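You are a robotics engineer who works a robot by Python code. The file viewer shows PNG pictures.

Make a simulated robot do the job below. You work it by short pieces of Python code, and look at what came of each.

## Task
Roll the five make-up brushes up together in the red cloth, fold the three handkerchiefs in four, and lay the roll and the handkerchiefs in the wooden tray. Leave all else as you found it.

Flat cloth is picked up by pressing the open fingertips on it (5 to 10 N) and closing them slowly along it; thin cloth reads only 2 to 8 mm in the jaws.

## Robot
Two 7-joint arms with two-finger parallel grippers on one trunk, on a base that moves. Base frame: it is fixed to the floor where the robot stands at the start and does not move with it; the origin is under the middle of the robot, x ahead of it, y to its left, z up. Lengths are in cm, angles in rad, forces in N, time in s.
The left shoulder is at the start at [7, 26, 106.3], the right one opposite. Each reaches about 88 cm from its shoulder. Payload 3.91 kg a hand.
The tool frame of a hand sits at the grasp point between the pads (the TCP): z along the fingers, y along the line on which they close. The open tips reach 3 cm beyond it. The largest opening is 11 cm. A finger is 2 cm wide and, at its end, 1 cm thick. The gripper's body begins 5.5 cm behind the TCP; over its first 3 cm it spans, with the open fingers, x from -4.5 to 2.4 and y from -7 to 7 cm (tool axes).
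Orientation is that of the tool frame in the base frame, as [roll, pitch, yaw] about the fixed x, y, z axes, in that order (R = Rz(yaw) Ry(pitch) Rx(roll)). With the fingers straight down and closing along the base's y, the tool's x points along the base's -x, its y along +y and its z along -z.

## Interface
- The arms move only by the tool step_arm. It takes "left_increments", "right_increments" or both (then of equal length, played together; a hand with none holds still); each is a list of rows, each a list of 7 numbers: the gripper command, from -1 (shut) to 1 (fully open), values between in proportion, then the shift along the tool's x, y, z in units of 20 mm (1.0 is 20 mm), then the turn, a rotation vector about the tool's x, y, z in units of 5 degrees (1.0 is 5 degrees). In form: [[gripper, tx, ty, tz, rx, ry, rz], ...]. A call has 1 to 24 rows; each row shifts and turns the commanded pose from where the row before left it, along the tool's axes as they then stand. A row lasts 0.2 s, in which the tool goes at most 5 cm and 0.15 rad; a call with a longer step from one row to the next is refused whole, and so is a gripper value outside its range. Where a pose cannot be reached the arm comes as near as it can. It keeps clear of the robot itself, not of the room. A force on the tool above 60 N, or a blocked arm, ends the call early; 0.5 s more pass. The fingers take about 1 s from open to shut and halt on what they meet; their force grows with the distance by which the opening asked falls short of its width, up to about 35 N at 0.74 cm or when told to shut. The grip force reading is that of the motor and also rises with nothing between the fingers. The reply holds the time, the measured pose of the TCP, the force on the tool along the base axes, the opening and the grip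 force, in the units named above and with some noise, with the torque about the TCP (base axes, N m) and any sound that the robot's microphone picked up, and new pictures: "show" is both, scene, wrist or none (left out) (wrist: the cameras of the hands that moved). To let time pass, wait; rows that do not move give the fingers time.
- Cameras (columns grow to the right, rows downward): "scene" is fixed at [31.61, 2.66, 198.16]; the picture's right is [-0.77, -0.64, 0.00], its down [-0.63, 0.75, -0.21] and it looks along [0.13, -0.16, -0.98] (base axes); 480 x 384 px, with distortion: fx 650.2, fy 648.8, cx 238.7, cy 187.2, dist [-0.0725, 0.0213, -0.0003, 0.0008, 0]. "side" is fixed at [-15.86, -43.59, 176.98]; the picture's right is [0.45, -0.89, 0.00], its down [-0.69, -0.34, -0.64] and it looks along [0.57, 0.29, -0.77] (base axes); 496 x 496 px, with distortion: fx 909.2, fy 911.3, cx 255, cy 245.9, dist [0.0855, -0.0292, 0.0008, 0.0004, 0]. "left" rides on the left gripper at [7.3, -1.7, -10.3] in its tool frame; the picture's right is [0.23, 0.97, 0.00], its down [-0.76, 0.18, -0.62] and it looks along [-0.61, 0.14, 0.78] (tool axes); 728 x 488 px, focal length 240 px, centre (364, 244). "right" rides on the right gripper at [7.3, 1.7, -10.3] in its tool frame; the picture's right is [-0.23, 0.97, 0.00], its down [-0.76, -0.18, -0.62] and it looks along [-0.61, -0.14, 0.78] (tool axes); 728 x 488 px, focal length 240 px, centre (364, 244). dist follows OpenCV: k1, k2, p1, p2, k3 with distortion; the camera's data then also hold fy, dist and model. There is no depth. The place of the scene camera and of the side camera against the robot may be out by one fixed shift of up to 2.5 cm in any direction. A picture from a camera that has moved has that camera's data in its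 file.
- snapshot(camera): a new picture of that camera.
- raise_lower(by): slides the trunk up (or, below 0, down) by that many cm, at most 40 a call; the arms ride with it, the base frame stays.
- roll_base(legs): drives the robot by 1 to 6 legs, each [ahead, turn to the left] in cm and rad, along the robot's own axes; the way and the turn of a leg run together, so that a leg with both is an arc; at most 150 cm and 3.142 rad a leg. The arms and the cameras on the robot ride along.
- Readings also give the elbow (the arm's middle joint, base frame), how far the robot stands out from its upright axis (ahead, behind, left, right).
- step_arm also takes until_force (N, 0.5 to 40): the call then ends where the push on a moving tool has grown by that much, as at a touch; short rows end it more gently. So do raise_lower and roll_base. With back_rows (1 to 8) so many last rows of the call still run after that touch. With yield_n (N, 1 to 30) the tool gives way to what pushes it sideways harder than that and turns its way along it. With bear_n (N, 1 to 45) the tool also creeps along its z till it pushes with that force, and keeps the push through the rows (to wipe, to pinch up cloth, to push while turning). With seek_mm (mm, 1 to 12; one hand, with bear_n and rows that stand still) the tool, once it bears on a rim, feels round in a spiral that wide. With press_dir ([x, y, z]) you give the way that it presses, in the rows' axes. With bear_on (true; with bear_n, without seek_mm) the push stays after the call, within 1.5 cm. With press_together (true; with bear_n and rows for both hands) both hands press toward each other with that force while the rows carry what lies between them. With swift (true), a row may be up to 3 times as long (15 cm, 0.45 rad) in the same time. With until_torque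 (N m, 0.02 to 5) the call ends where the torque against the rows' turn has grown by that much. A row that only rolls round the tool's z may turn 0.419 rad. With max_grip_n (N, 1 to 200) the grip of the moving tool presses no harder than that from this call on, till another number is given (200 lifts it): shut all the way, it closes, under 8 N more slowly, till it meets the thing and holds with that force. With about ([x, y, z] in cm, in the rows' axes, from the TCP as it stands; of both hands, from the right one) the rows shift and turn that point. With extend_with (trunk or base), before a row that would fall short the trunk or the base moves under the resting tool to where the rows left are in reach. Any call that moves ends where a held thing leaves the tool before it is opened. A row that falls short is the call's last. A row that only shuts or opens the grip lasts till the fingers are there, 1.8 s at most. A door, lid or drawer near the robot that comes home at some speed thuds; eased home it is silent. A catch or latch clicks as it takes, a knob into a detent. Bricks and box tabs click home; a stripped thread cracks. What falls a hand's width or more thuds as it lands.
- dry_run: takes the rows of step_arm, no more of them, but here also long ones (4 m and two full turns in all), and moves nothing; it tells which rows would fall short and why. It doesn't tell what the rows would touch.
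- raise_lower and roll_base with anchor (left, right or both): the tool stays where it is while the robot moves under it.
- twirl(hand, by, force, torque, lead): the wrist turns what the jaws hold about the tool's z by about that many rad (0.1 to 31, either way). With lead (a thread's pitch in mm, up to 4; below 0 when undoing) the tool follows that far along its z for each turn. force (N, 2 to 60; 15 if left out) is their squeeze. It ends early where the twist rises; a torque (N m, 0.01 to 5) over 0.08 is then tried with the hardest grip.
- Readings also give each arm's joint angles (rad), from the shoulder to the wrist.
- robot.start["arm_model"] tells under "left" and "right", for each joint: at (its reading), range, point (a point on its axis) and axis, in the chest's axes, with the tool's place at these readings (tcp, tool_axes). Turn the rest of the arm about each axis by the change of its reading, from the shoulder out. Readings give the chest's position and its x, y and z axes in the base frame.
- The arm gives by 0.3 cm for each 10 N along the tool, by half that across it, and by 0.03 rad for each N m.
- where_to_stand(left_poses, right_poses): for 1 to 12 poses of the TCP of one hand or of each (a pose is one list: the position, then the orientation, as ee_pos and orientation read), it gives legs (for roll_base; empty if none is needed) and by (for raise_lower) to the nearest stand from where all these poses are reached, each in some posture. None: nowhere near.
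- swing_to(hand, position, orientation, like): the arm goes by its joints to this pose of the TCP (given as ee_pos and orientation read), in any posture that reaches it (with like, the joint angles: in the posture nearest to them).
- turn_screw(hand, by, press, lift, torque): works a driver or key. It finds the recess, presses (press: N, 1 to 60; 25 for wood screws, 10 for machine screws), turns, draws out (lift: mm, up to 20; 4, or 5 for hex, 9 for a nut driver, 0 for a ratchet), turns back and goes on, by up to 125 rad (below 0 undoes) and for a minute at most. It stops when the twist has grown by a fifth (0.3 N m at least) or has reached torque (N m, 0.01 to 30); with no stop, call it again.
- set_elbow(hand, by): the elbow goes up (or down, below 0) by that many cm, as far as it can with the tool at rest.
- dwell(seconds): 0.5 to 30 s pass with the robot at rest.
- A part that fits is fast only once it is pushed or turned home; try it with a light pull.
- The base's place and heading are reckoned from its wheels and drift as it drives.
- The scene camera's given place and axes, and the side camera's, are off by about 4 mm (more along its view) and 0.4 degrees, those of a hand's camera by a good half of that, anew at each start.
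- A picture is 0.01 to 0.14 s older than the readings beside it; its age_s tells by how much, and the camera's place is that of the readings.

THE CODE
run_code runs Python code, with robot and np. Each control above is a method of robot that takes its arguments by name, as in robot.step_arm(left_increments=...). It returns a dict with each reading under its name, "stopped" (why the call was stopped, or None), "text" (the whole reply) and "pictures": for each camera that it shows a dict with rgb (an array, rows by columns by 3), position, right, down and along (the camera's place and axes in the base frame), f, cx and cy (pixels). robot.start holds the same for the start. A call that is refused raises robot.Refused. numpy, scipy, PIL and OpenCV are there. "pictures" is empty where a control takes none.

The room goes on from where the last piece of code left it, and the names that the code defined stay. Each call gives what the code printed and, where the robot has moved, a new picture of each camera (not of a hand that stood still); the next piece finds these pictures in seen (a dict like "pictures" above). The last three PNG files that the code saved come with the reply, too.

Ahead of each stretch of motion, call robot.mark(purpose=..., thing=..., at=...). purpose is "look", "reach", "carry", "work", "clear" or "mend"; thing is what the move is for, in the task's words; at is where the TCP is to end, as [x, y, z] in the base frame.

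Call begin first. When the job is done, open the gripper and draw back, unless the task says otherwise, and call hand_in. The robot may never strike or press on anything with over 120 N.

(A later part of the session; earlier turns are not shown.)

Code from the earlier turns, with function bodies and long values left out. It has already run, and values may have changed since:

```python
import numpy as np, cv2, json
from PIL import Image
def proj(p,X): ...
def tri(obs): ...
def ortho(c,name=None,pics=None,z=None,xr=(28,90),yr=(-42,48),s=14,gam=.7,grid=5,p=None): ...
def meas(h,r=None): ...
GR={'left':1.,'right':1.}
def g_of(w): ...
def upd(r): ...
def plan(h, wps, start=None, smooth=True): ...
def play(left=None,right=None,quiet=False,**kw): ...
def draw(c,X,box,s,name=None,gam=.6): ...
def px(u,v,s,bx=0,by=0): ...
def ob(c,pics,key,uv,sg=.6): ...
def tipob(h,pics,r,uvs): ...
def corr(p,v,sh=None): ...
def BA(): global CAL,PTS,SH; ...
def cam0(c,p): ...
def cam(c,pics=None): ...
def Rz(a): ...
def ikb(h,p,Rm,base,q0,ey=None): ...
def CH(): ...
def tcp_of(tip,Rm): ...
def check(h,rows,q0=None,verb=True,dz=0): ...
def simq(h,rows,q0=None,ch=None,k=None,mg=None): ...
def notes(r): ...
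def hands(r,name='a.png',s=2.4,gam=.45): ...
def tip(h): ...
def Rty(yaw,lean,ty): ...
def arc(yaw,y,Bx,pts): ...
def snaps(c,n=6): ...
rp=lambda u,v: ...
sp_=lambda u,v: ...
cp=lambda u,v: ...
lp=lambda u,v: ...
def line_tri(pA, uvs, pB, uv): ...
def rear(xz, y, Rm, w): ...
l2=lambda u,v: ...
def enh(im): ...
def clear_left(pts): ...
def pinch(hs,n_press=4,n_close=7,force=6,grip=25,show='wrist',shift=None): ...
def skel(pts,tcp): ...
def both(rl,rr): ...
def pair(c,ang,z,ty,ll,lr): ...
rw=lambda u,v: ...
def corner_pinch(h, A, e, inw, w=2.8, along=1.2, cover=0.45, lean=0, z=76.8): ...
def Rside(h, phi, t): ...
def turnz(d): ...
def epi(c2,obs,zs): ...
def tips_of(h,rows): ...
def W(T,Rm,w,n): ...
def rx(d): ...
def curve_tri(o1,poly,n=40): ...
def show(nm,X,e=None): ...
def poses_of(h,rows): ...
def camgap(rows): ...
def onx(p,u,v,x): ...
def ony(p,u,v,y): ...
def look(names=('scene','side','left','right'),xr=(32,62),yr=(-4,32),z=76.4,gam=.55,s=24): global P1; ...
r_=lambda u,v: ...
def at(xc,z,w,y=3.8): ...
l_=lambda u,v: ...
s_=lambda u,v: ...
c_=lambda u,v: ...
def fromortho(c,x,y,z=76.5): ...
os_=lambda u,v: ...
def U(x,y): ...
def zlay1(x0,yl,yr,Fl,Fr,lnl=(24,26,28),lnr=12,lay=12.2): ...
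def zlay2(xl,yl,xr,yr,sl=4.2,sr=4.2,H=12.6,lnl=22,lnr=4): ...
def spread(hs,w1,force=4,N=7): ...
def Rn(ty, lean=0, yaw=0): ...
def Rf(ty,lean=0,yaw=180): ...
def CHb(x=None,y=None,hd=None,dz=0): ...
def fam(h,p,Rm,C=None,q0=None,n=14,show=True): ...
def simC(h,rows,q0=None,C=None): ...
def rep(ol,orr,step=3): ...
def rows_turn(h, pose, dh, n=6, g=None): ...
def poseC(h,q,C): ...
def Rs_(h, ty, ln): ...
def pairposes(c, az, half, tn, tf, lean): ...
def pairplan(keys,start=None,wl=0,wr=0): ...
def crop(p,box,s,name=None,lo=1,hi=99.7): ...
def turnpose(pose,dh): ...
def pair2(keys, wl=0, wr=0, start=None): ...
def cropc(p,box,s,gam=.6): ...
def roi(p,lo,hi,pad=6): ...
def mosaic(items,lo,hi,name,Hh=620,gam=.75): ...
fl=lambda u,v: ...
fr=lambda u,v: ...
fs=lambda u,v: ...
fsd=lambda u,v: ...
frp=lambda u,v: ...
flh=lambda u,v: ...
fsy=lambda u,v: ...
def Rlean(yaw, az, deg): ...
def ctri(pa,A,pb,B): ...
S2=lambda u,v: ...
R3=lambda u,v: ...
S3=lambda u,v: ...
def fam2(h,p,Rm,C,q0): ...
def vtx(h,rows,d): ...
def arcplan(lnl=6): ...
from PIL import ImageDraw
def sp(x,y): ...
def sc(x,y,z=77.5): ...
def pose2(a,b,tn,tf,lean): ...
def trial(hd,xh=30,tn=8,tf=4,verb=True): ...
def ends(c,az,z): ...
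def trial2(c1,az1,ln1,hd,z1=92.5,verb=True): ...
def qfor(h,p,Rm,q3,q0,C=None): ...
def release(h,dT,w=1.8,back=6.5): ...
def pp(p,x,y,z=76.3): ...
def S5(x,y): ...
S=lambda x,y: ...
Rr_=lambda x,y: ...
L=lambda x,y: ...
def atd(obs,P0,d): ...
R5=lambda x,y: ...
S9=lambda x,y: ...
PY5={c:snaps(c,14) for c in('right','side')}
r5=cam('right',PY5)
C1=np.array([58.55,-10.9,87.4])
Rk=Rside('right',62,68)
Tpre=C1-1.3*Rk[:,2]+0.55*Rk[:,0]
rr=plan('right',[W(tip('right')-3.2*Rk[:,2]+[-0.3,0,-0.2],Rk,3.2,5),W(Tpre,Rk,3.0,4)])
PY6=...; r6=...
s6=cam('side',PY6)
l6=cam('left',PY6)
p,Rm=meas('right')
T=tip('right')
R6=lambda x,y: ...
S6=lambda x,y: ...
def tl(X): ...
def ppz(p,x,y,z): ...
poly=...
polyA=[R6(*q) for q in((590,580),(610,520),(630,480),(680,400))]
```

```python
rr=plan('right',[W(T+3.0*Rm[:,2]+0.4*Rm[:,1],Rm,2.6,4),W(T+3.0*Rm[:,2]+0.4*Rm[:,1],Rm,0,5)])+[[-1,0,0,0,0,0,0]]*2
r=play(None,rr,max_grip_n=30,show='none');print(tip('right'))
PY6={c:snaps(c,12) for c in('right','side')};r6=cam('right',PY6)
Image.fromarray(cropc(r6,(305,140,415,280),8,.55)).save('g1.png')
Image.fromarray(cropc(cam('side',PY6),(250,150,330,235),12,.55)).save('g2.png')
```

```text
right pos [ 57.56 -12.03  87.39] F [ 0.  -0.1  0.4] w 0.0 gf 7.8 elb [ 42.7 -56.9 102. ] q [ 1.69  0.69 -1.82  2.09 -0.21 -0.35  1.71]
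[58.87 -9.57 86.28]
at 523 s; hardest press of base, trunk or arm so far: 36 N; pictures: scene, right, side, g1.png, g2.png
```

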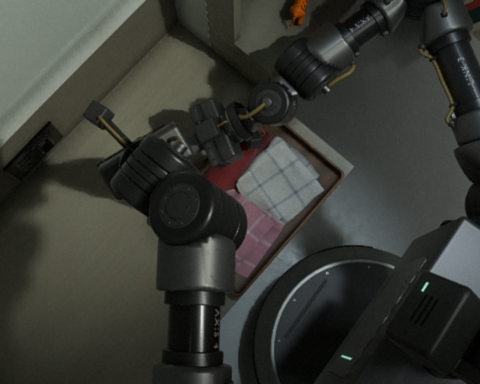

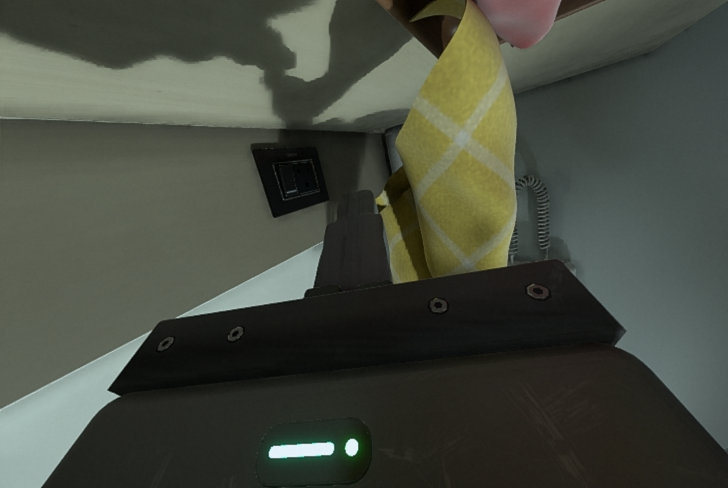

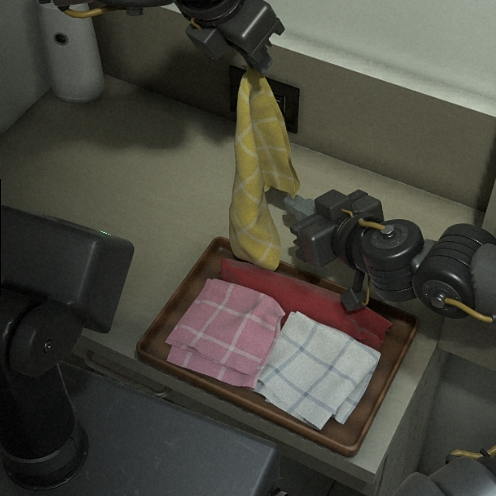

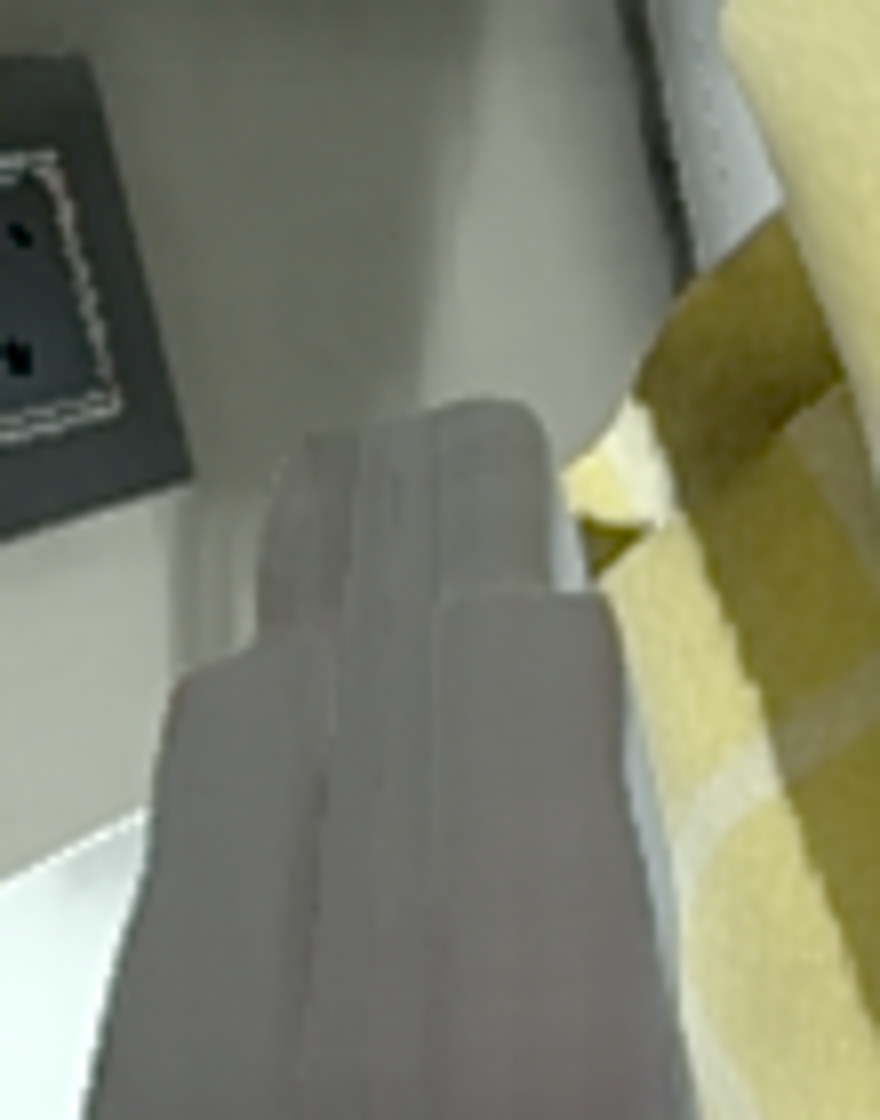

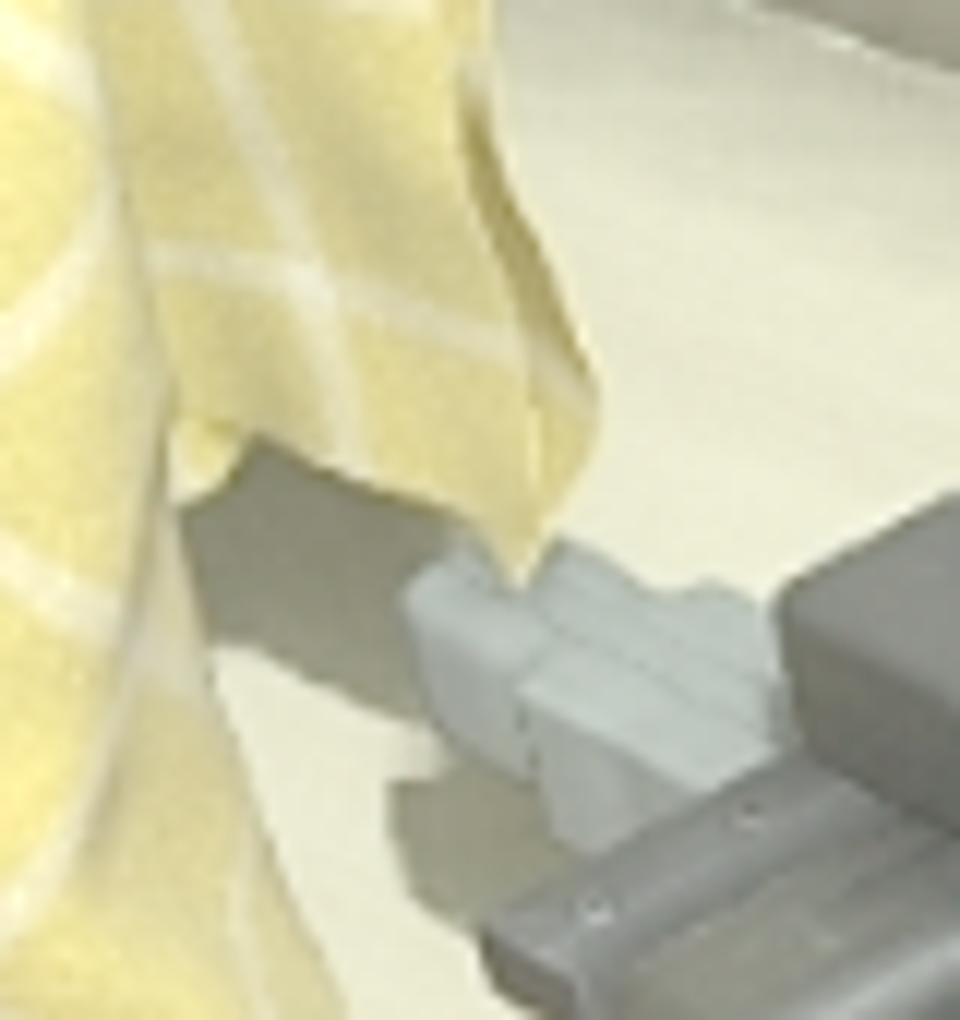

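```python
rl=plan('left',[W((57.3,-6,115.3),Rlean(-198,160,28),0,10)])
rr=plan('right',[W((57.0,-13.0,86.8),Rside('right',62,70),2.0,3),W((56.6,-14.0,92.0),Rside('right',62,90),3.0,9)])
ok=both(rl,rr);p,Rm=poses_of('right',rr)[-1];print('cam',p+Rm@np.array([7.3,1.7,-10.3]),np.round(check('right',rr,verb=False)[-1][1][3:],1))
if ok:
    robot.mark(purpose='mend',thing='yellow handkerchief',at=[57,-11,93.5])
    r=play(rl,rr,show='none');upd(robot.dwell(seconds=0.6));print(tip('left'),tip('right'))
    PY6={c:snaps(c,12) for c in('right','side','left')};r6=cam('right',PY6)
    Image.fromarray(cropc(r6,(305,120,435,280),7,.55)).save('g1.png')
    Image.fromarray(cropc(cam('side',PY6),(220,120,340,250),8,.55)).save('g2.png')
    Image.fromarray(ortho('left',None,PY6,z=93.5,xr=(52,66),yr=(-16,0),s=55,grid=1,gam=.55)).save('g3.png')
```

```text
left: end elbow [ 24.6   13.98 132.66] q [ 2.7   0.02 -2.13  1.28 -1.    0.86 -0.52] err 0.00 elbow ymax/xmax 16.3/25.8 gaps wall/dryer [18.57 14.77]
right: end elbow [ 38.01 -63.03  95.83] q [ 1.47  0.89 -1.74  2.22  0.22 -0.29  1.36] err 0.00 elbow ymax/xmax -57.9/42.1
arm-arm min 31.9 end 36.9
dry: every row is in reach
cam [ 48.86 -24.95  84.7 ] [[ 38.  -63.   95.8]
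 [ 44.6 -41.   91.5]
 [ 46.2 -33.4  92. ]
 [ 48.8 -28.6  92. ]]
left pos [ 55.98  -5.5  117.93] F [ 0.8  0.6 -0.4] w 0.17 gf 31.0 elb [ 24.1  13.9 133. ] q [ 2.72  0.02 -2.16  1.3  -0.94  0.87 -0.48]
right pos [ 55.24 -16.64  91.96] F [-0.1 -0.1  1. ] w 3.1 gf 0.1 elb [ 38.  -63.   95.9] q [ 1.47  0.89 -1.74  2.21  0.22 -0.28  1.36]
[ 57.31  -5.99 115.28] [ 56.63 -13.99  91.94]
at 527 s; hardest press of base, trunk or arm so far: 36 N; pictures: scene, right, left, side, g1.png, g2.png, g3.png
```

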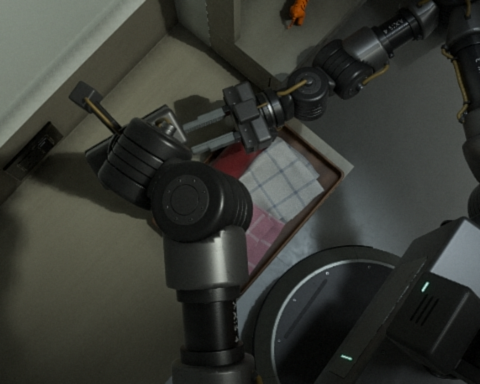

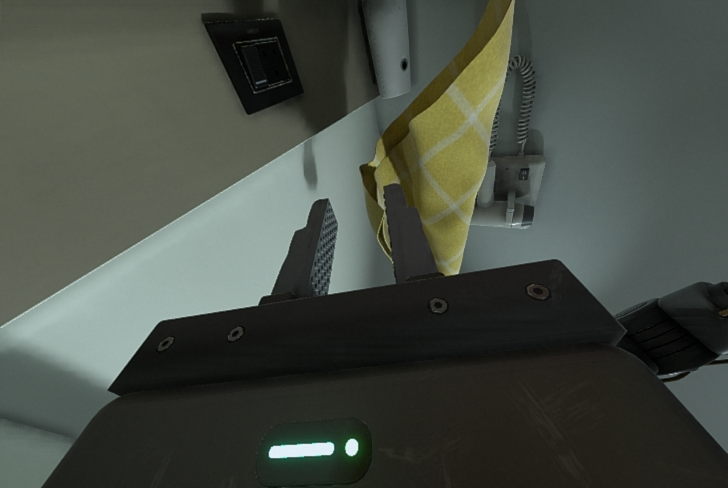

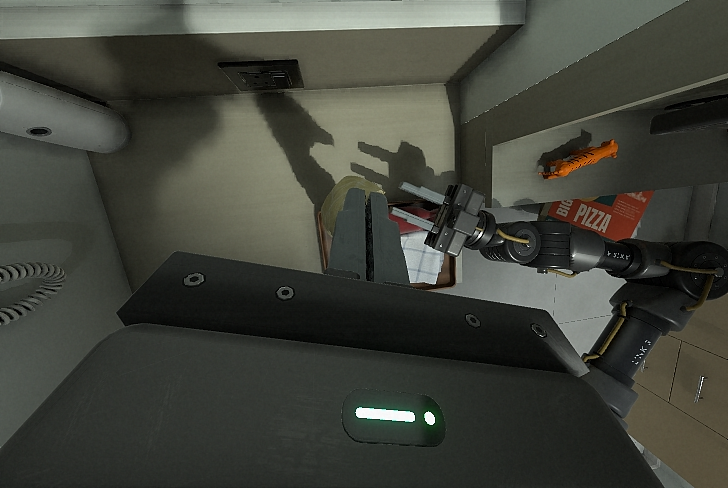

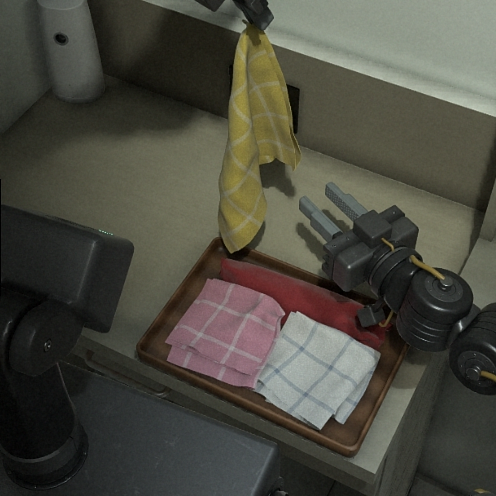

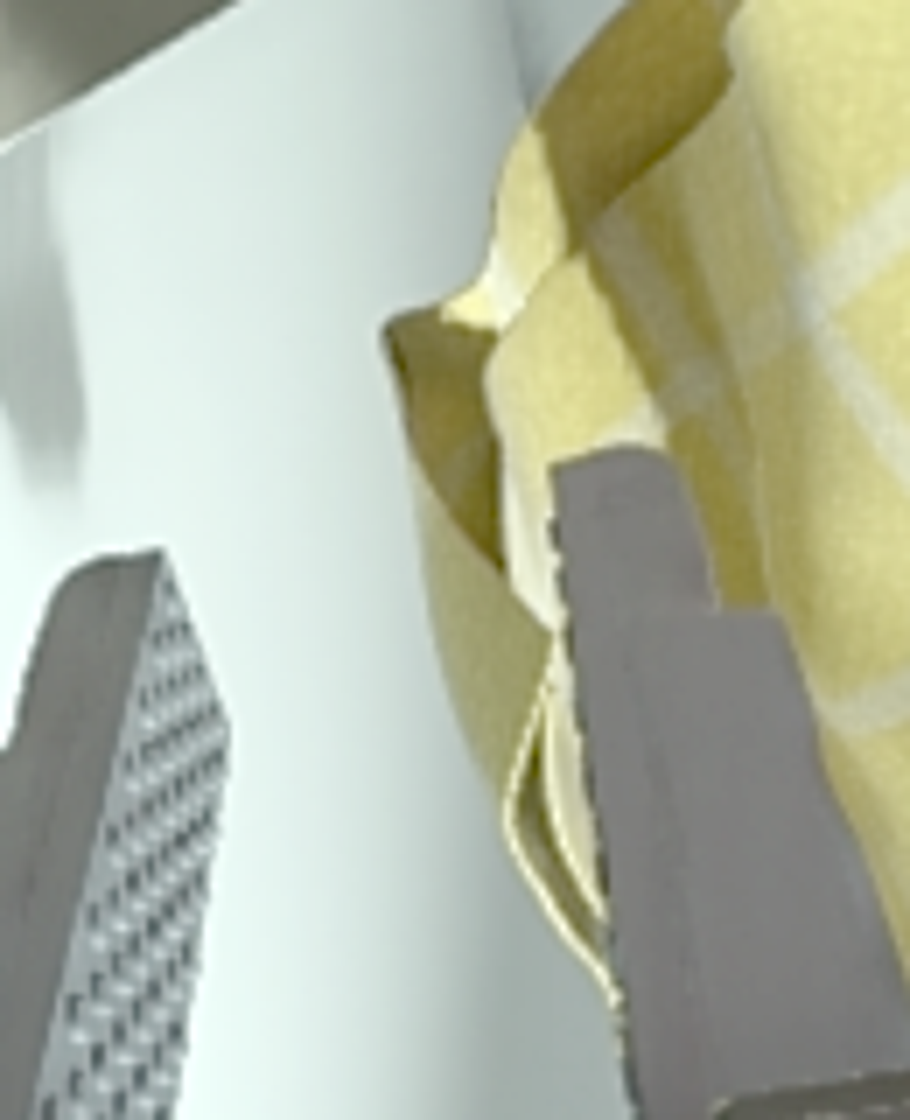

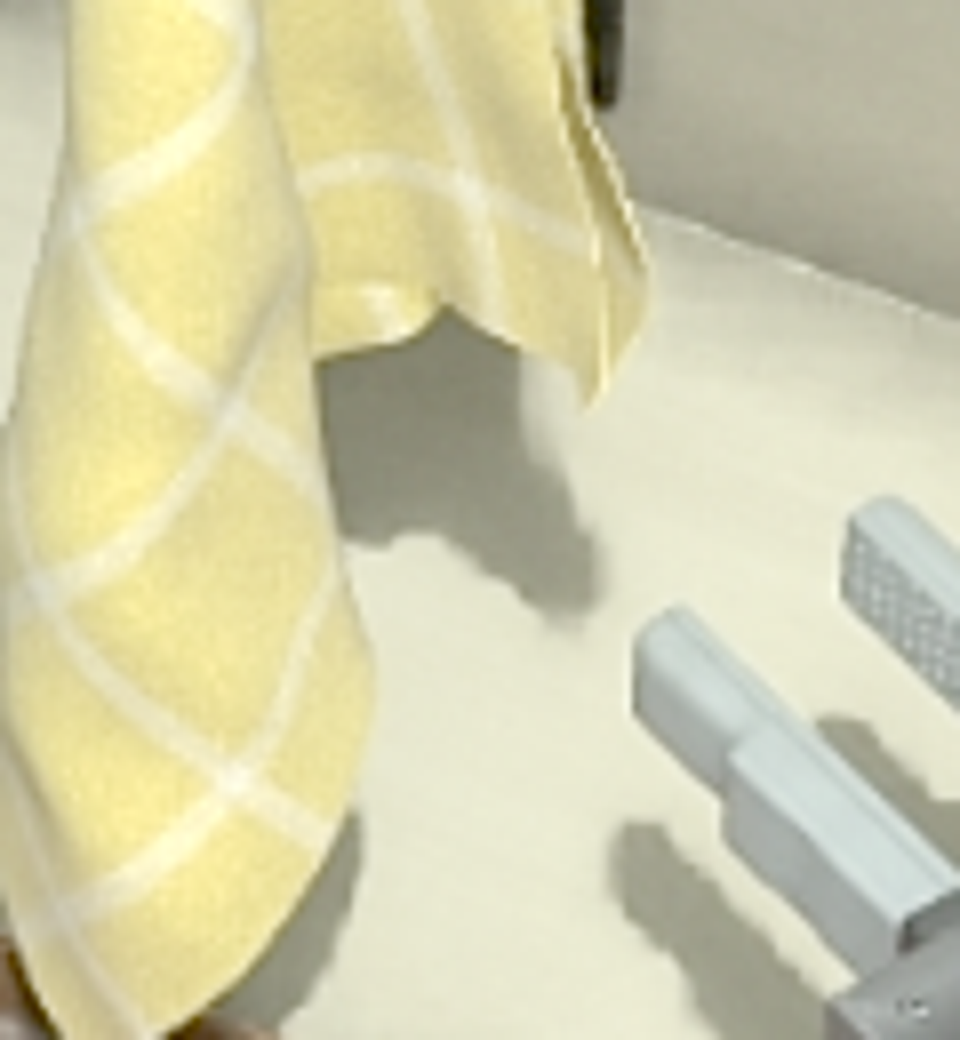

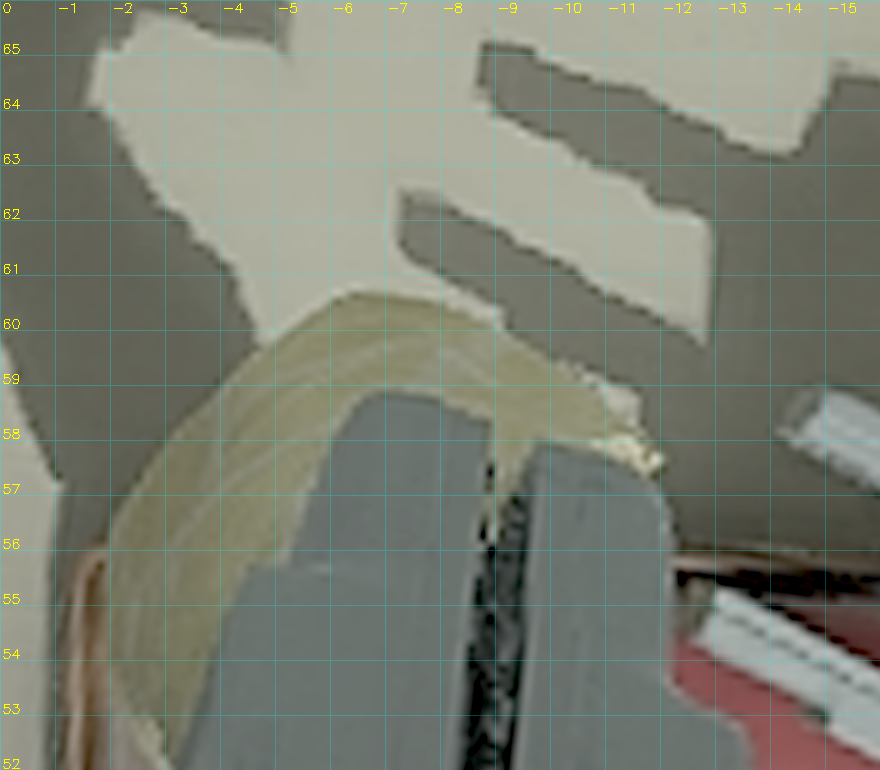

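```python
s6=cam('side',PY6);l6=cam('left',PY6);p,Rm=meas('right');T=tip('right')
R6=lambda x,y:(r6,305+x/7-.5,120+y/7-.5);S6=lambda x,y:(s6,220+x/8-.5-2.5,120+y/8-.5+1.1)
for nm,a,b in(('tip',S6(592,412),R6(556,635)),('B1',S6(650,280),R6(507,820))):
    X=tri([a,b]);print(nm,X,tl(X[0]))
poly=[ppz(l6,x,y,93.5) for x,y in((57.4,-11.5),(58.4,-11.2),(59.3,-10.3),(60.1,-9),(60.55,-7.8),(60.65,-6.6),(60,-5.2),(58.6,-3.6),(56.5,-2.1))]
for q in((480,545),(420,470),(395,380),(383,330),(440,305),(490,260),(500,180),(540,115)):
    X=curve_tri(R6(*q),poly);print('B',q,X,tl(X[0]))
polyA=[R6(*q) for q in((515,590),(500,480),(485,375),(530,300),(570,255),(610,205),(700,120),(735,65))]
for q in((540,365),(492,328),(448,305),(420,290),(370,280),(320,290)):
    X=curve_tri(S6(*q),polyA);print('A',q,X,tl(X[0]))
polyB=[R6(*q) for q in((383,330),(440,305),(490,260),(500,180),(540,115),(620,10))]
for q in((440,315),(395,340),(320,358)):
    X=curve_tri(S6(*q),polyB);print('Bs',q,X,tl(X[0]))
print(T,Rm.round(2))
```

```text
tip (array([ 56.98, -10.71,  94.41]), [0.01, 0.01]) [-2.48  1.22  3.05]
B1 (array([ 57.88, -11.21,  96.73]), [0.02, 0.02]) [-4.8   0.19  3.02]
B (480, 545) (array([60.45, -6.36, 95.98]), np.float64(0.0)) [-4.07  0.18  8.51]
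B (420, 470) (array([ 57.39, -11.83,  91.82]), np.float64(0.0)) [0.11 0.34 2.26]
B (395, 380) (array([60.63, -7.12, 93.13]), np.float64(0.0)) [-1.22 -0.33  7.94]
B (383, 330) (array([60.69, -7.02, 92.51]), np.float64(0.0)) [-0.6  -0.34  8.05]
B (440, 305) (array([60.41, -6.  , 92.64]), np.float64(0.01)) [-0.73  0.39  8.82]
B (490, 260) (array([60.02, -5.19, 92.4 ]), np.float64(0.0)) [-0.5   1.11  9.36]
B (500, 180) (array([59.8 , -4.92, 91.48]), np.float64(0.0)) [0.42 1.43 9.5 ]
B (540, 115) (array([59.35, -4.4 , 90.9 ]), np.float64(0.01)) [1.   2.07 9.75]
A (540, 365) (array([58.15, -9.27, 93.77]), np.float64(0.0)) [-1.85  0.86  4.87]
A (492, 328) (array([58.78, -8.11, 93.51]), np.float64(0.0)) [-1.6   0.84  6.19]
A (448, 305) (array([59.32, -7.06, 93.09]), np.float64(0.0)) [-1.18  0.86  7.38]
A (420, 290) (array([59.43, -6.5 , 93.09]), np.float64(0.0)) [-1.18  1.02  7.92]
A (370, 280) (array([59.44, -5.59, 92.91]), np.float64(0.0)) [-1.    1.44  8.73]
A (320, 290) (array([59.14, -4.82, 92.61]), np.float64(0.0)) [-0.71  2.06  9.28]
Bs (440, 315) (array([59.83, -6.69, 92.25]), np.float64(0.0)) [-0.34  0.58  7.95]
Bs (395, 340) (array([59.4 , -6.07, 91.78]), np.float64(0.0)) [0.13 1.25 8.29]
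Bs (320, 358) (array([59.26, -4.76, 90.9 ]), np.float64(0.0)) [1.   1.98 9.39]
[ 56.63 -13.99  91.94] [[-0.   -0.88  0.47]
 [-0.    0.47  0.88]
 [-1.   -0.   -0.  ]]
at 527 s; hardest press of base, trunk or arm so far: 36 N; pictures: none, as the robot has not moved
```

```python
Tg=T+7.5*Rm[:,2]-0.1*Rm[:,1]+0.0*Rm[:,0]
rr=plan('right',[W(Tg,Rm,2.5,7)])
if both(None,rr):
    r=play(None,rr,show='none');print(tip('right'))
    PY7={c:snaps(c,10) for c in('right','side')};r7=cam('right',PY7)
    p,Rm=meas('right');T=tip('right')
    box=(305,130,425,290);sc_=7
    im=Image.fromarray(cropc(r7,box,sc_,.55));d=ImageDraw.Draw(im)
    def mk(P,col,t=''):
        u,v=np.ravel(proj(r7,P))[:2];x=(u+.5-box[0])*sc_;y=(v+.5-box[1])*sc_;d.ellipse([x-3,y-3,x+3,y+3],fill=col);d.text((x+4,y),t,fill=col)
    for sx in(-1,1):
        for dz in(0,-1,-2): mk(T+Rm[:,0]*sx+Rm[:,2]*dz,'blue')
    im.save('g1.png')
    Image.fromarray(cropc(cam('side',PY7),(245,125,325,205),12,.55)).save('g2.png')
    for dep in(-1.5,-1,-.5,0,.5): pass
```

```text
right: end elbow [ 42.7  -56.78  95.66] q [ 1.47  0.69 -1.72  2.04  0.21 -0.33  1.4 ] err 0.00 elbow ymax/xmax -56.8/42.7
arm-arm min 34.3 end 34.3
dry: every row is in reach
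right pos [ 58.77 -10.01  91.99] F [-0.3  0.   0.9] w 2.51 gf 0.0 elb [ 42.7 -56.8  95.6] q [ 1.48  0.69 -1.72  2.05  0.2  -0.33  1.4 ]
[60.17 -7.36 91.98]
at 529 s; hardest press of base, trunk or arm so far: 36 N; pictures: scene, right, side, g1.png, g2.png
```

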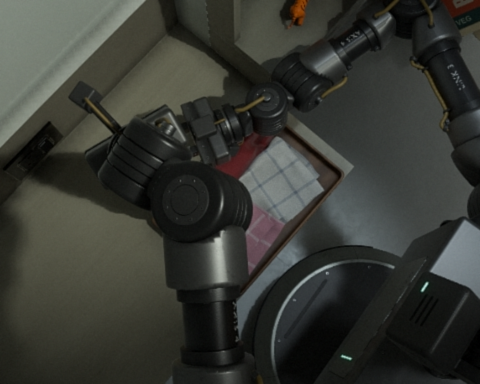

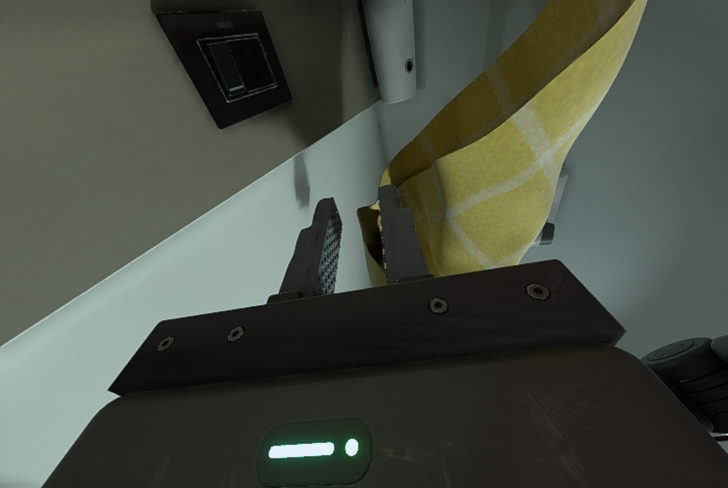

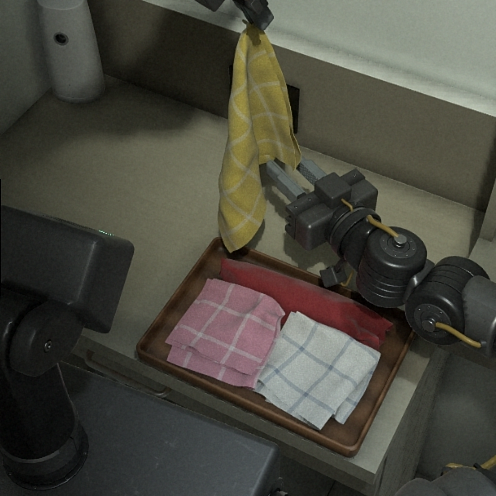

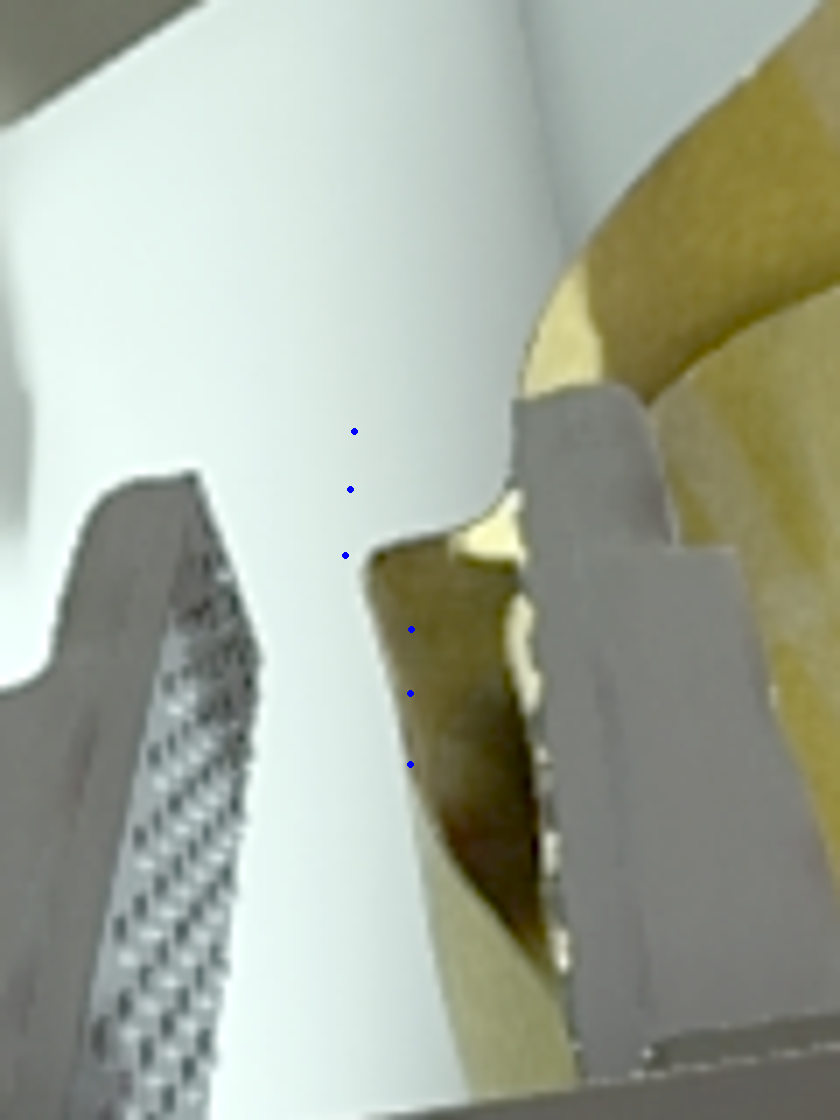

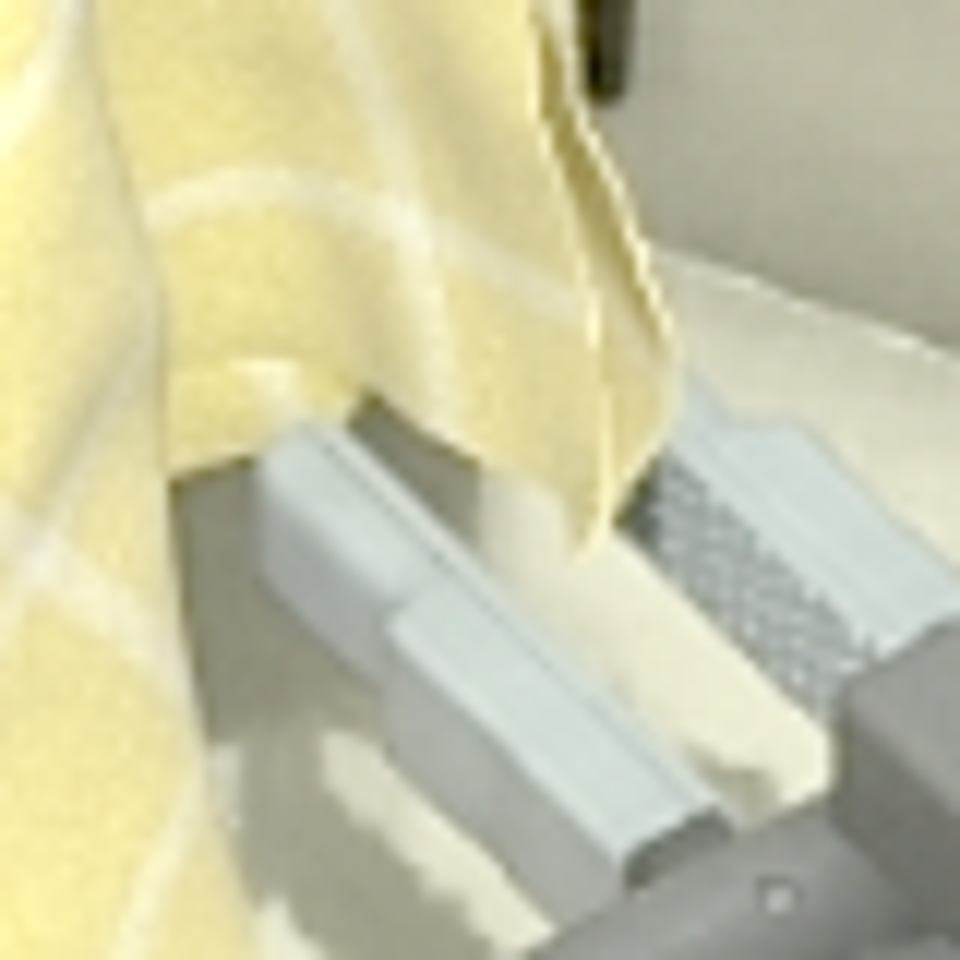

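```python
R7=lambda x,y:(r7,305+x/7-.5,130+y/7-.5)
for nm,a,b in(('kink',R6(383,328),R7(367,558)),('patch',R6(442,312),R7(452,545)),('Aedge',R6(485,375),R7(507,630)),('C1',R6(425,480),R7(432,835))):
    X=tri([a,b]);print(nm,X,tl(X[0]))
```

```text
kink (array([60.71, -6.98, 92.5 ]), [0.0, 0.0]) [-0.52 -0.3   0.58]
patch (array([59.84, -6.9 , 92.35]), [0.01, 0.01]) [-0.37  0.51  0.25]
Aedge (array([59.37, -7.04, 93.12]), [0.01, 0.01]) [-1.14  0.86 -0.1 ]
C1 (array([58.72, -9.8 , 93.06]), [0.02, 0.02]) [-1.07  0.14 -2.84]
at 529 s; hardest press of base, trunk or arm so far: 36 N; pictures: none, as the robot has not moved
```

```python
Tg=T+0.8*Rm[:,2]+0.03*Rm[:,0]
rr=plan('right',[W(Tg,Rm,2.5,2),W(Tg,Rm,0,5)])+[[-1,0,0,0,0,0,0]]*2
r=play(None,rr,max_grip_n=30,show='none');print(tip('right'))
PY7={c:snaps(c,10) for c in('right','side')};r7=cam('right',PY7)
Image.fromarray(cropc(r7,(305,130,425,290),7,.55)).save('g1.png')
Image.fromarray(cropc(cam('side',PY7),(245,125,325,205),12,.55)).save('g2.png')
```

```text
STOPPED: stopped in row 6 (right hand): the held thing left the tool; the commanded pose is now the measured one
right pos [59.19 -9.35 91.89] F [-0.2 -0.1  1. ] w 0.4 gf 0.2 elb [ 43.1 -56.1  95.5] q [ 1.47  0.67 -1.71  2.02  0.2  -0.33  1.41]
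[60.58 -6.69 91.88]
at 532 s; hardest press of base, trunk or arm so far: 36 N; pictures: scene, right, side, g1.png, g2.png
```

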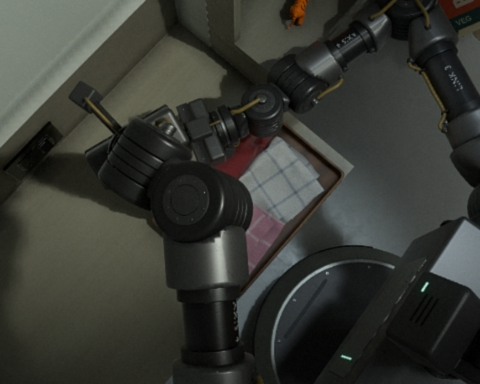

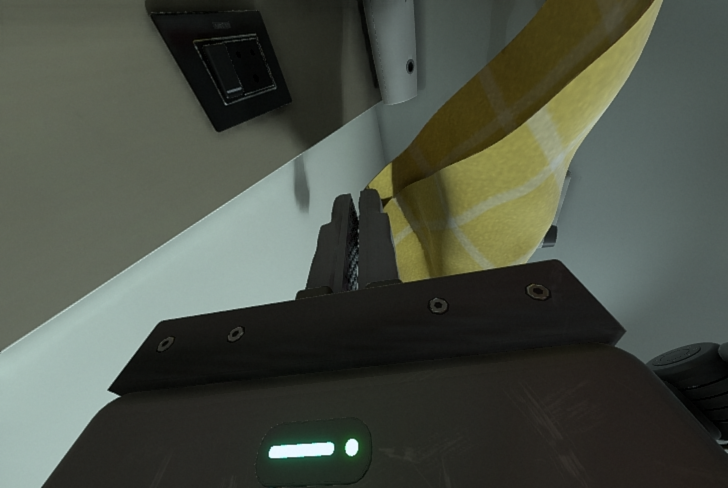

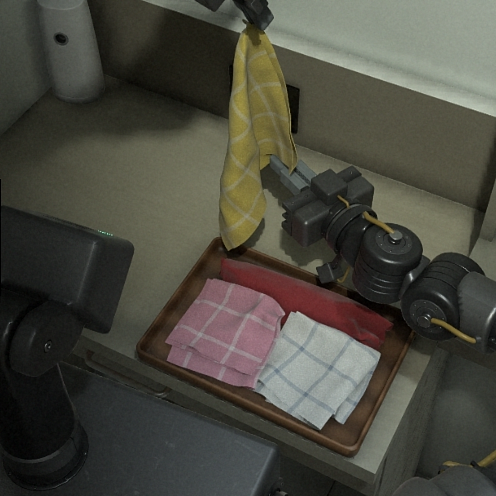

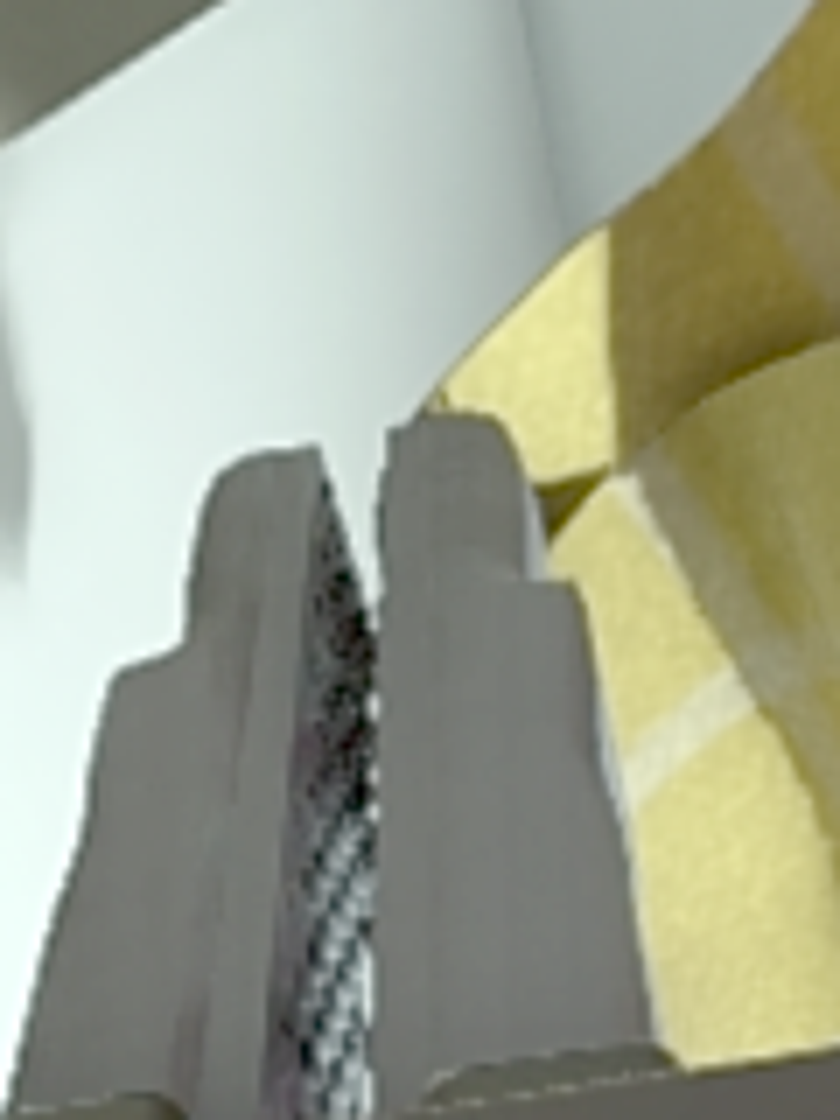

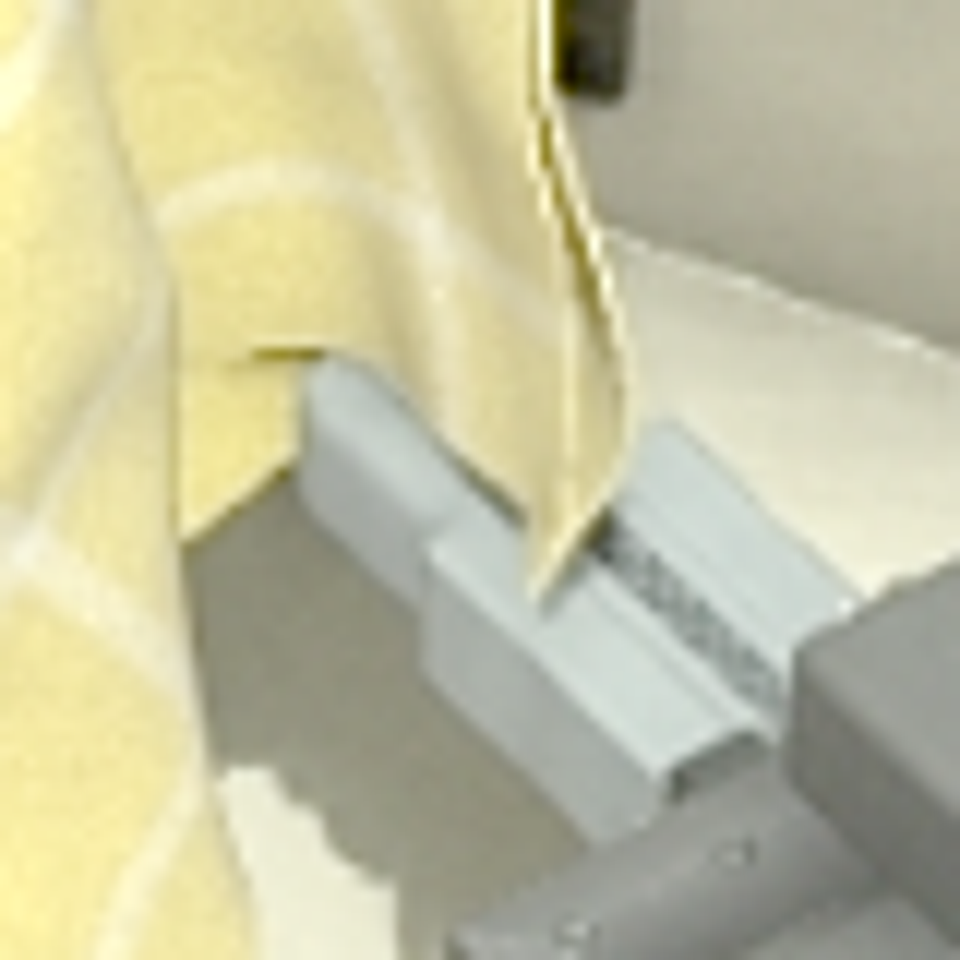

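```python
GR['right']=g_of(0.4)
for ln,z in((40,123),(50,124)):
    rl=plan('left',[W((57.5,-6,z),Rlean(-198,160,ln),0,10)]);check('left',rl)
s7=cam('side',PY7)
Image.fromarray(cropc(s7,(205,180,285,265),11,.55)).save('g1.png')
Image.fromarray(cropc(cam('right',PY6),(400,0,540,200),5,.55)).save('g2.png')
print(tri([(s7,232-2.5,251+1.1),(cam('right',PY6),513,-5)]))
```

```text
left: end elbow [ 22.1   15.29 133.84] q [ 2.77  0.06 -2.06  1.23 -1.03  0.75 -0.55] err 0.00 elbow ymax/xmax 15.3/23.9 gaps wall/dryer [19.55 17.74]
left: end elbow [ 21.61  19.42 133.73] q [ 2.77  0.18 -1.94  1.42 -0.99  0.49 -0.44] err 0.00 elbow ymax/xmax 19.4/23.8 gaps wall/dryer [15.48 16.93]
(array([49.74, -5.61, 84.25]), [0.44, 0.44])
at 532 s; hardest press of base, trunk or arm so far: 36 N; pictures: g1.png, g2.png
```

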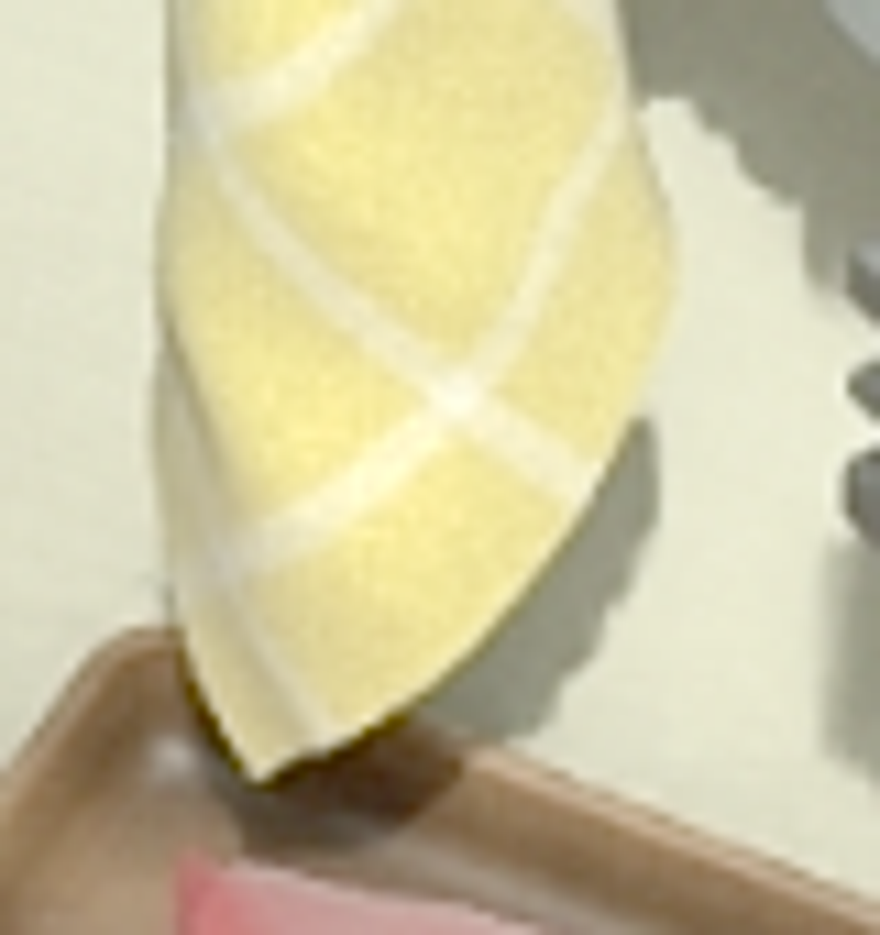

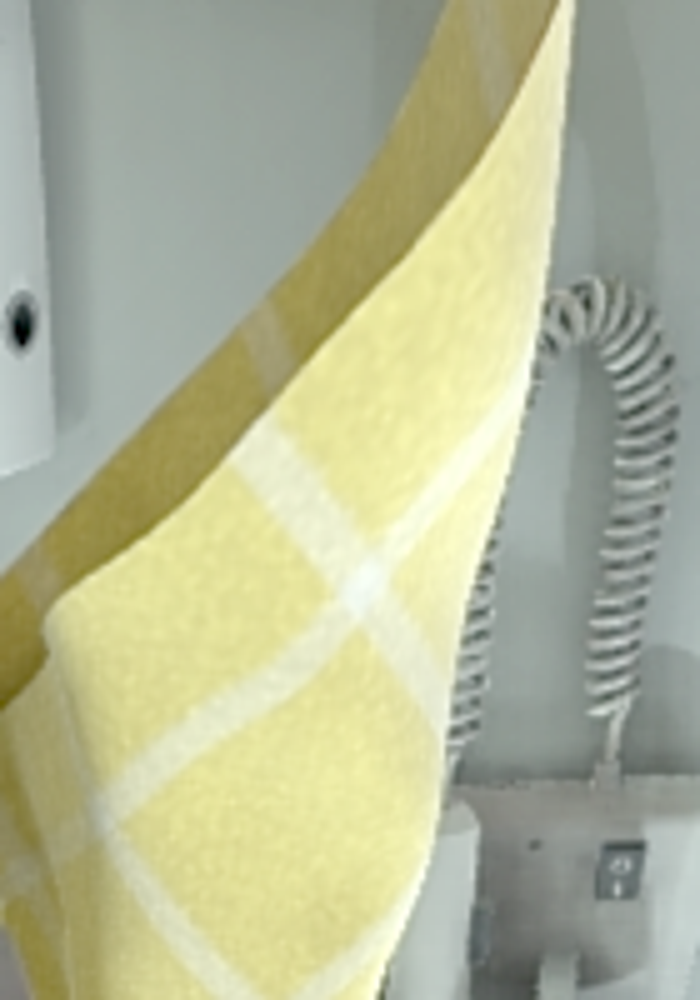

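```python
rl=plan('left',[W((58.5,-6,123.8),Rlean(-198,160,34),0,11)])
rr=plan('right',[W((57.3,-12.6,91.3),Rside('right',63,90),2.0,4),W((50.0,-13.0,92.3),Rside('right',74,90),3.0,7)])
ok=both(rl,rr);p,Rm=poses_of('right',rr)[-1];print('cam',p+Rm@np.array([7.3,1.7,-10.3]),np.round(check('right',rr,verb=False)[-1][1][3:],1))
if ok:
    robot.mark(purpose='reach',thing='yellow handkerchief',at=[51,-7,92.5])
    r=play(rl,rr,show='none');upd(robot.dwell(seconds=0.8));print(tip('left'),tip('right'))
    PY8={c:snaps(c,12) for c in('right','side','left')};r8=cam('right',PY8)
    Image.fromarray(cropc(r8,(305,120,465,290),6,.55)).save('g1.png')
    Image.fromarray(cropc(cam('side',PY8),(200,110,340,270),7,.55)).save('g2.png')
```

```text
left: end elbow [ 23.2   10.04 133.03] q [ 2.76 -0.09 -2.23  0.96 -1.06  1.02 -0.7 ] err 0.00 elbow ymax/xmax 13.8/24.0 gaps wall/dryer [20.87 17.89]
right: end elbow [ 37.   -64.11  96.17] q [ 1.48  0.93 -1.75  2.3   0.18 -0.13  1.36] err 0.00 elbow ymax/xmax -56.9/42.6
arm-arm min 35.0 end 44.3
dry: every row is in reach
cam [ 44.7  -25.32  85.  ] [[ 37.  -64.1  96.2]
 [ 42.7 -41.8  92.1]
 [ 43.9 -34.1  92.3]
 [ 45.4 -28.8  92.3]]
left pos [ 56.92  -5.45 126.34] F [ 0.3 -0.1 -0.7] w 0.17 gf 30.0 elb [ 22.8  10.1 133.2] q [ 2.77 -0.09 -2.27  0.98 -0.99  1.05 -0.65]
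right pos [ 49.18 -15.88  92.24] F [ 0.3 -0.2  0.8] w 3.0 gf 0.1 elb [ 36.9 -64.1  95.8] q [ 1.46  0.93 -1.73  2.3   0.17 -0.13  1.36]
[ 58.5   -6.01 123.83] [ 50.02 -12.99  92.24]
at 536 s; hardest press of base, trunk or arm so far: 36 N; pictures: scene, right, left, side, g1.png, g2.png
```

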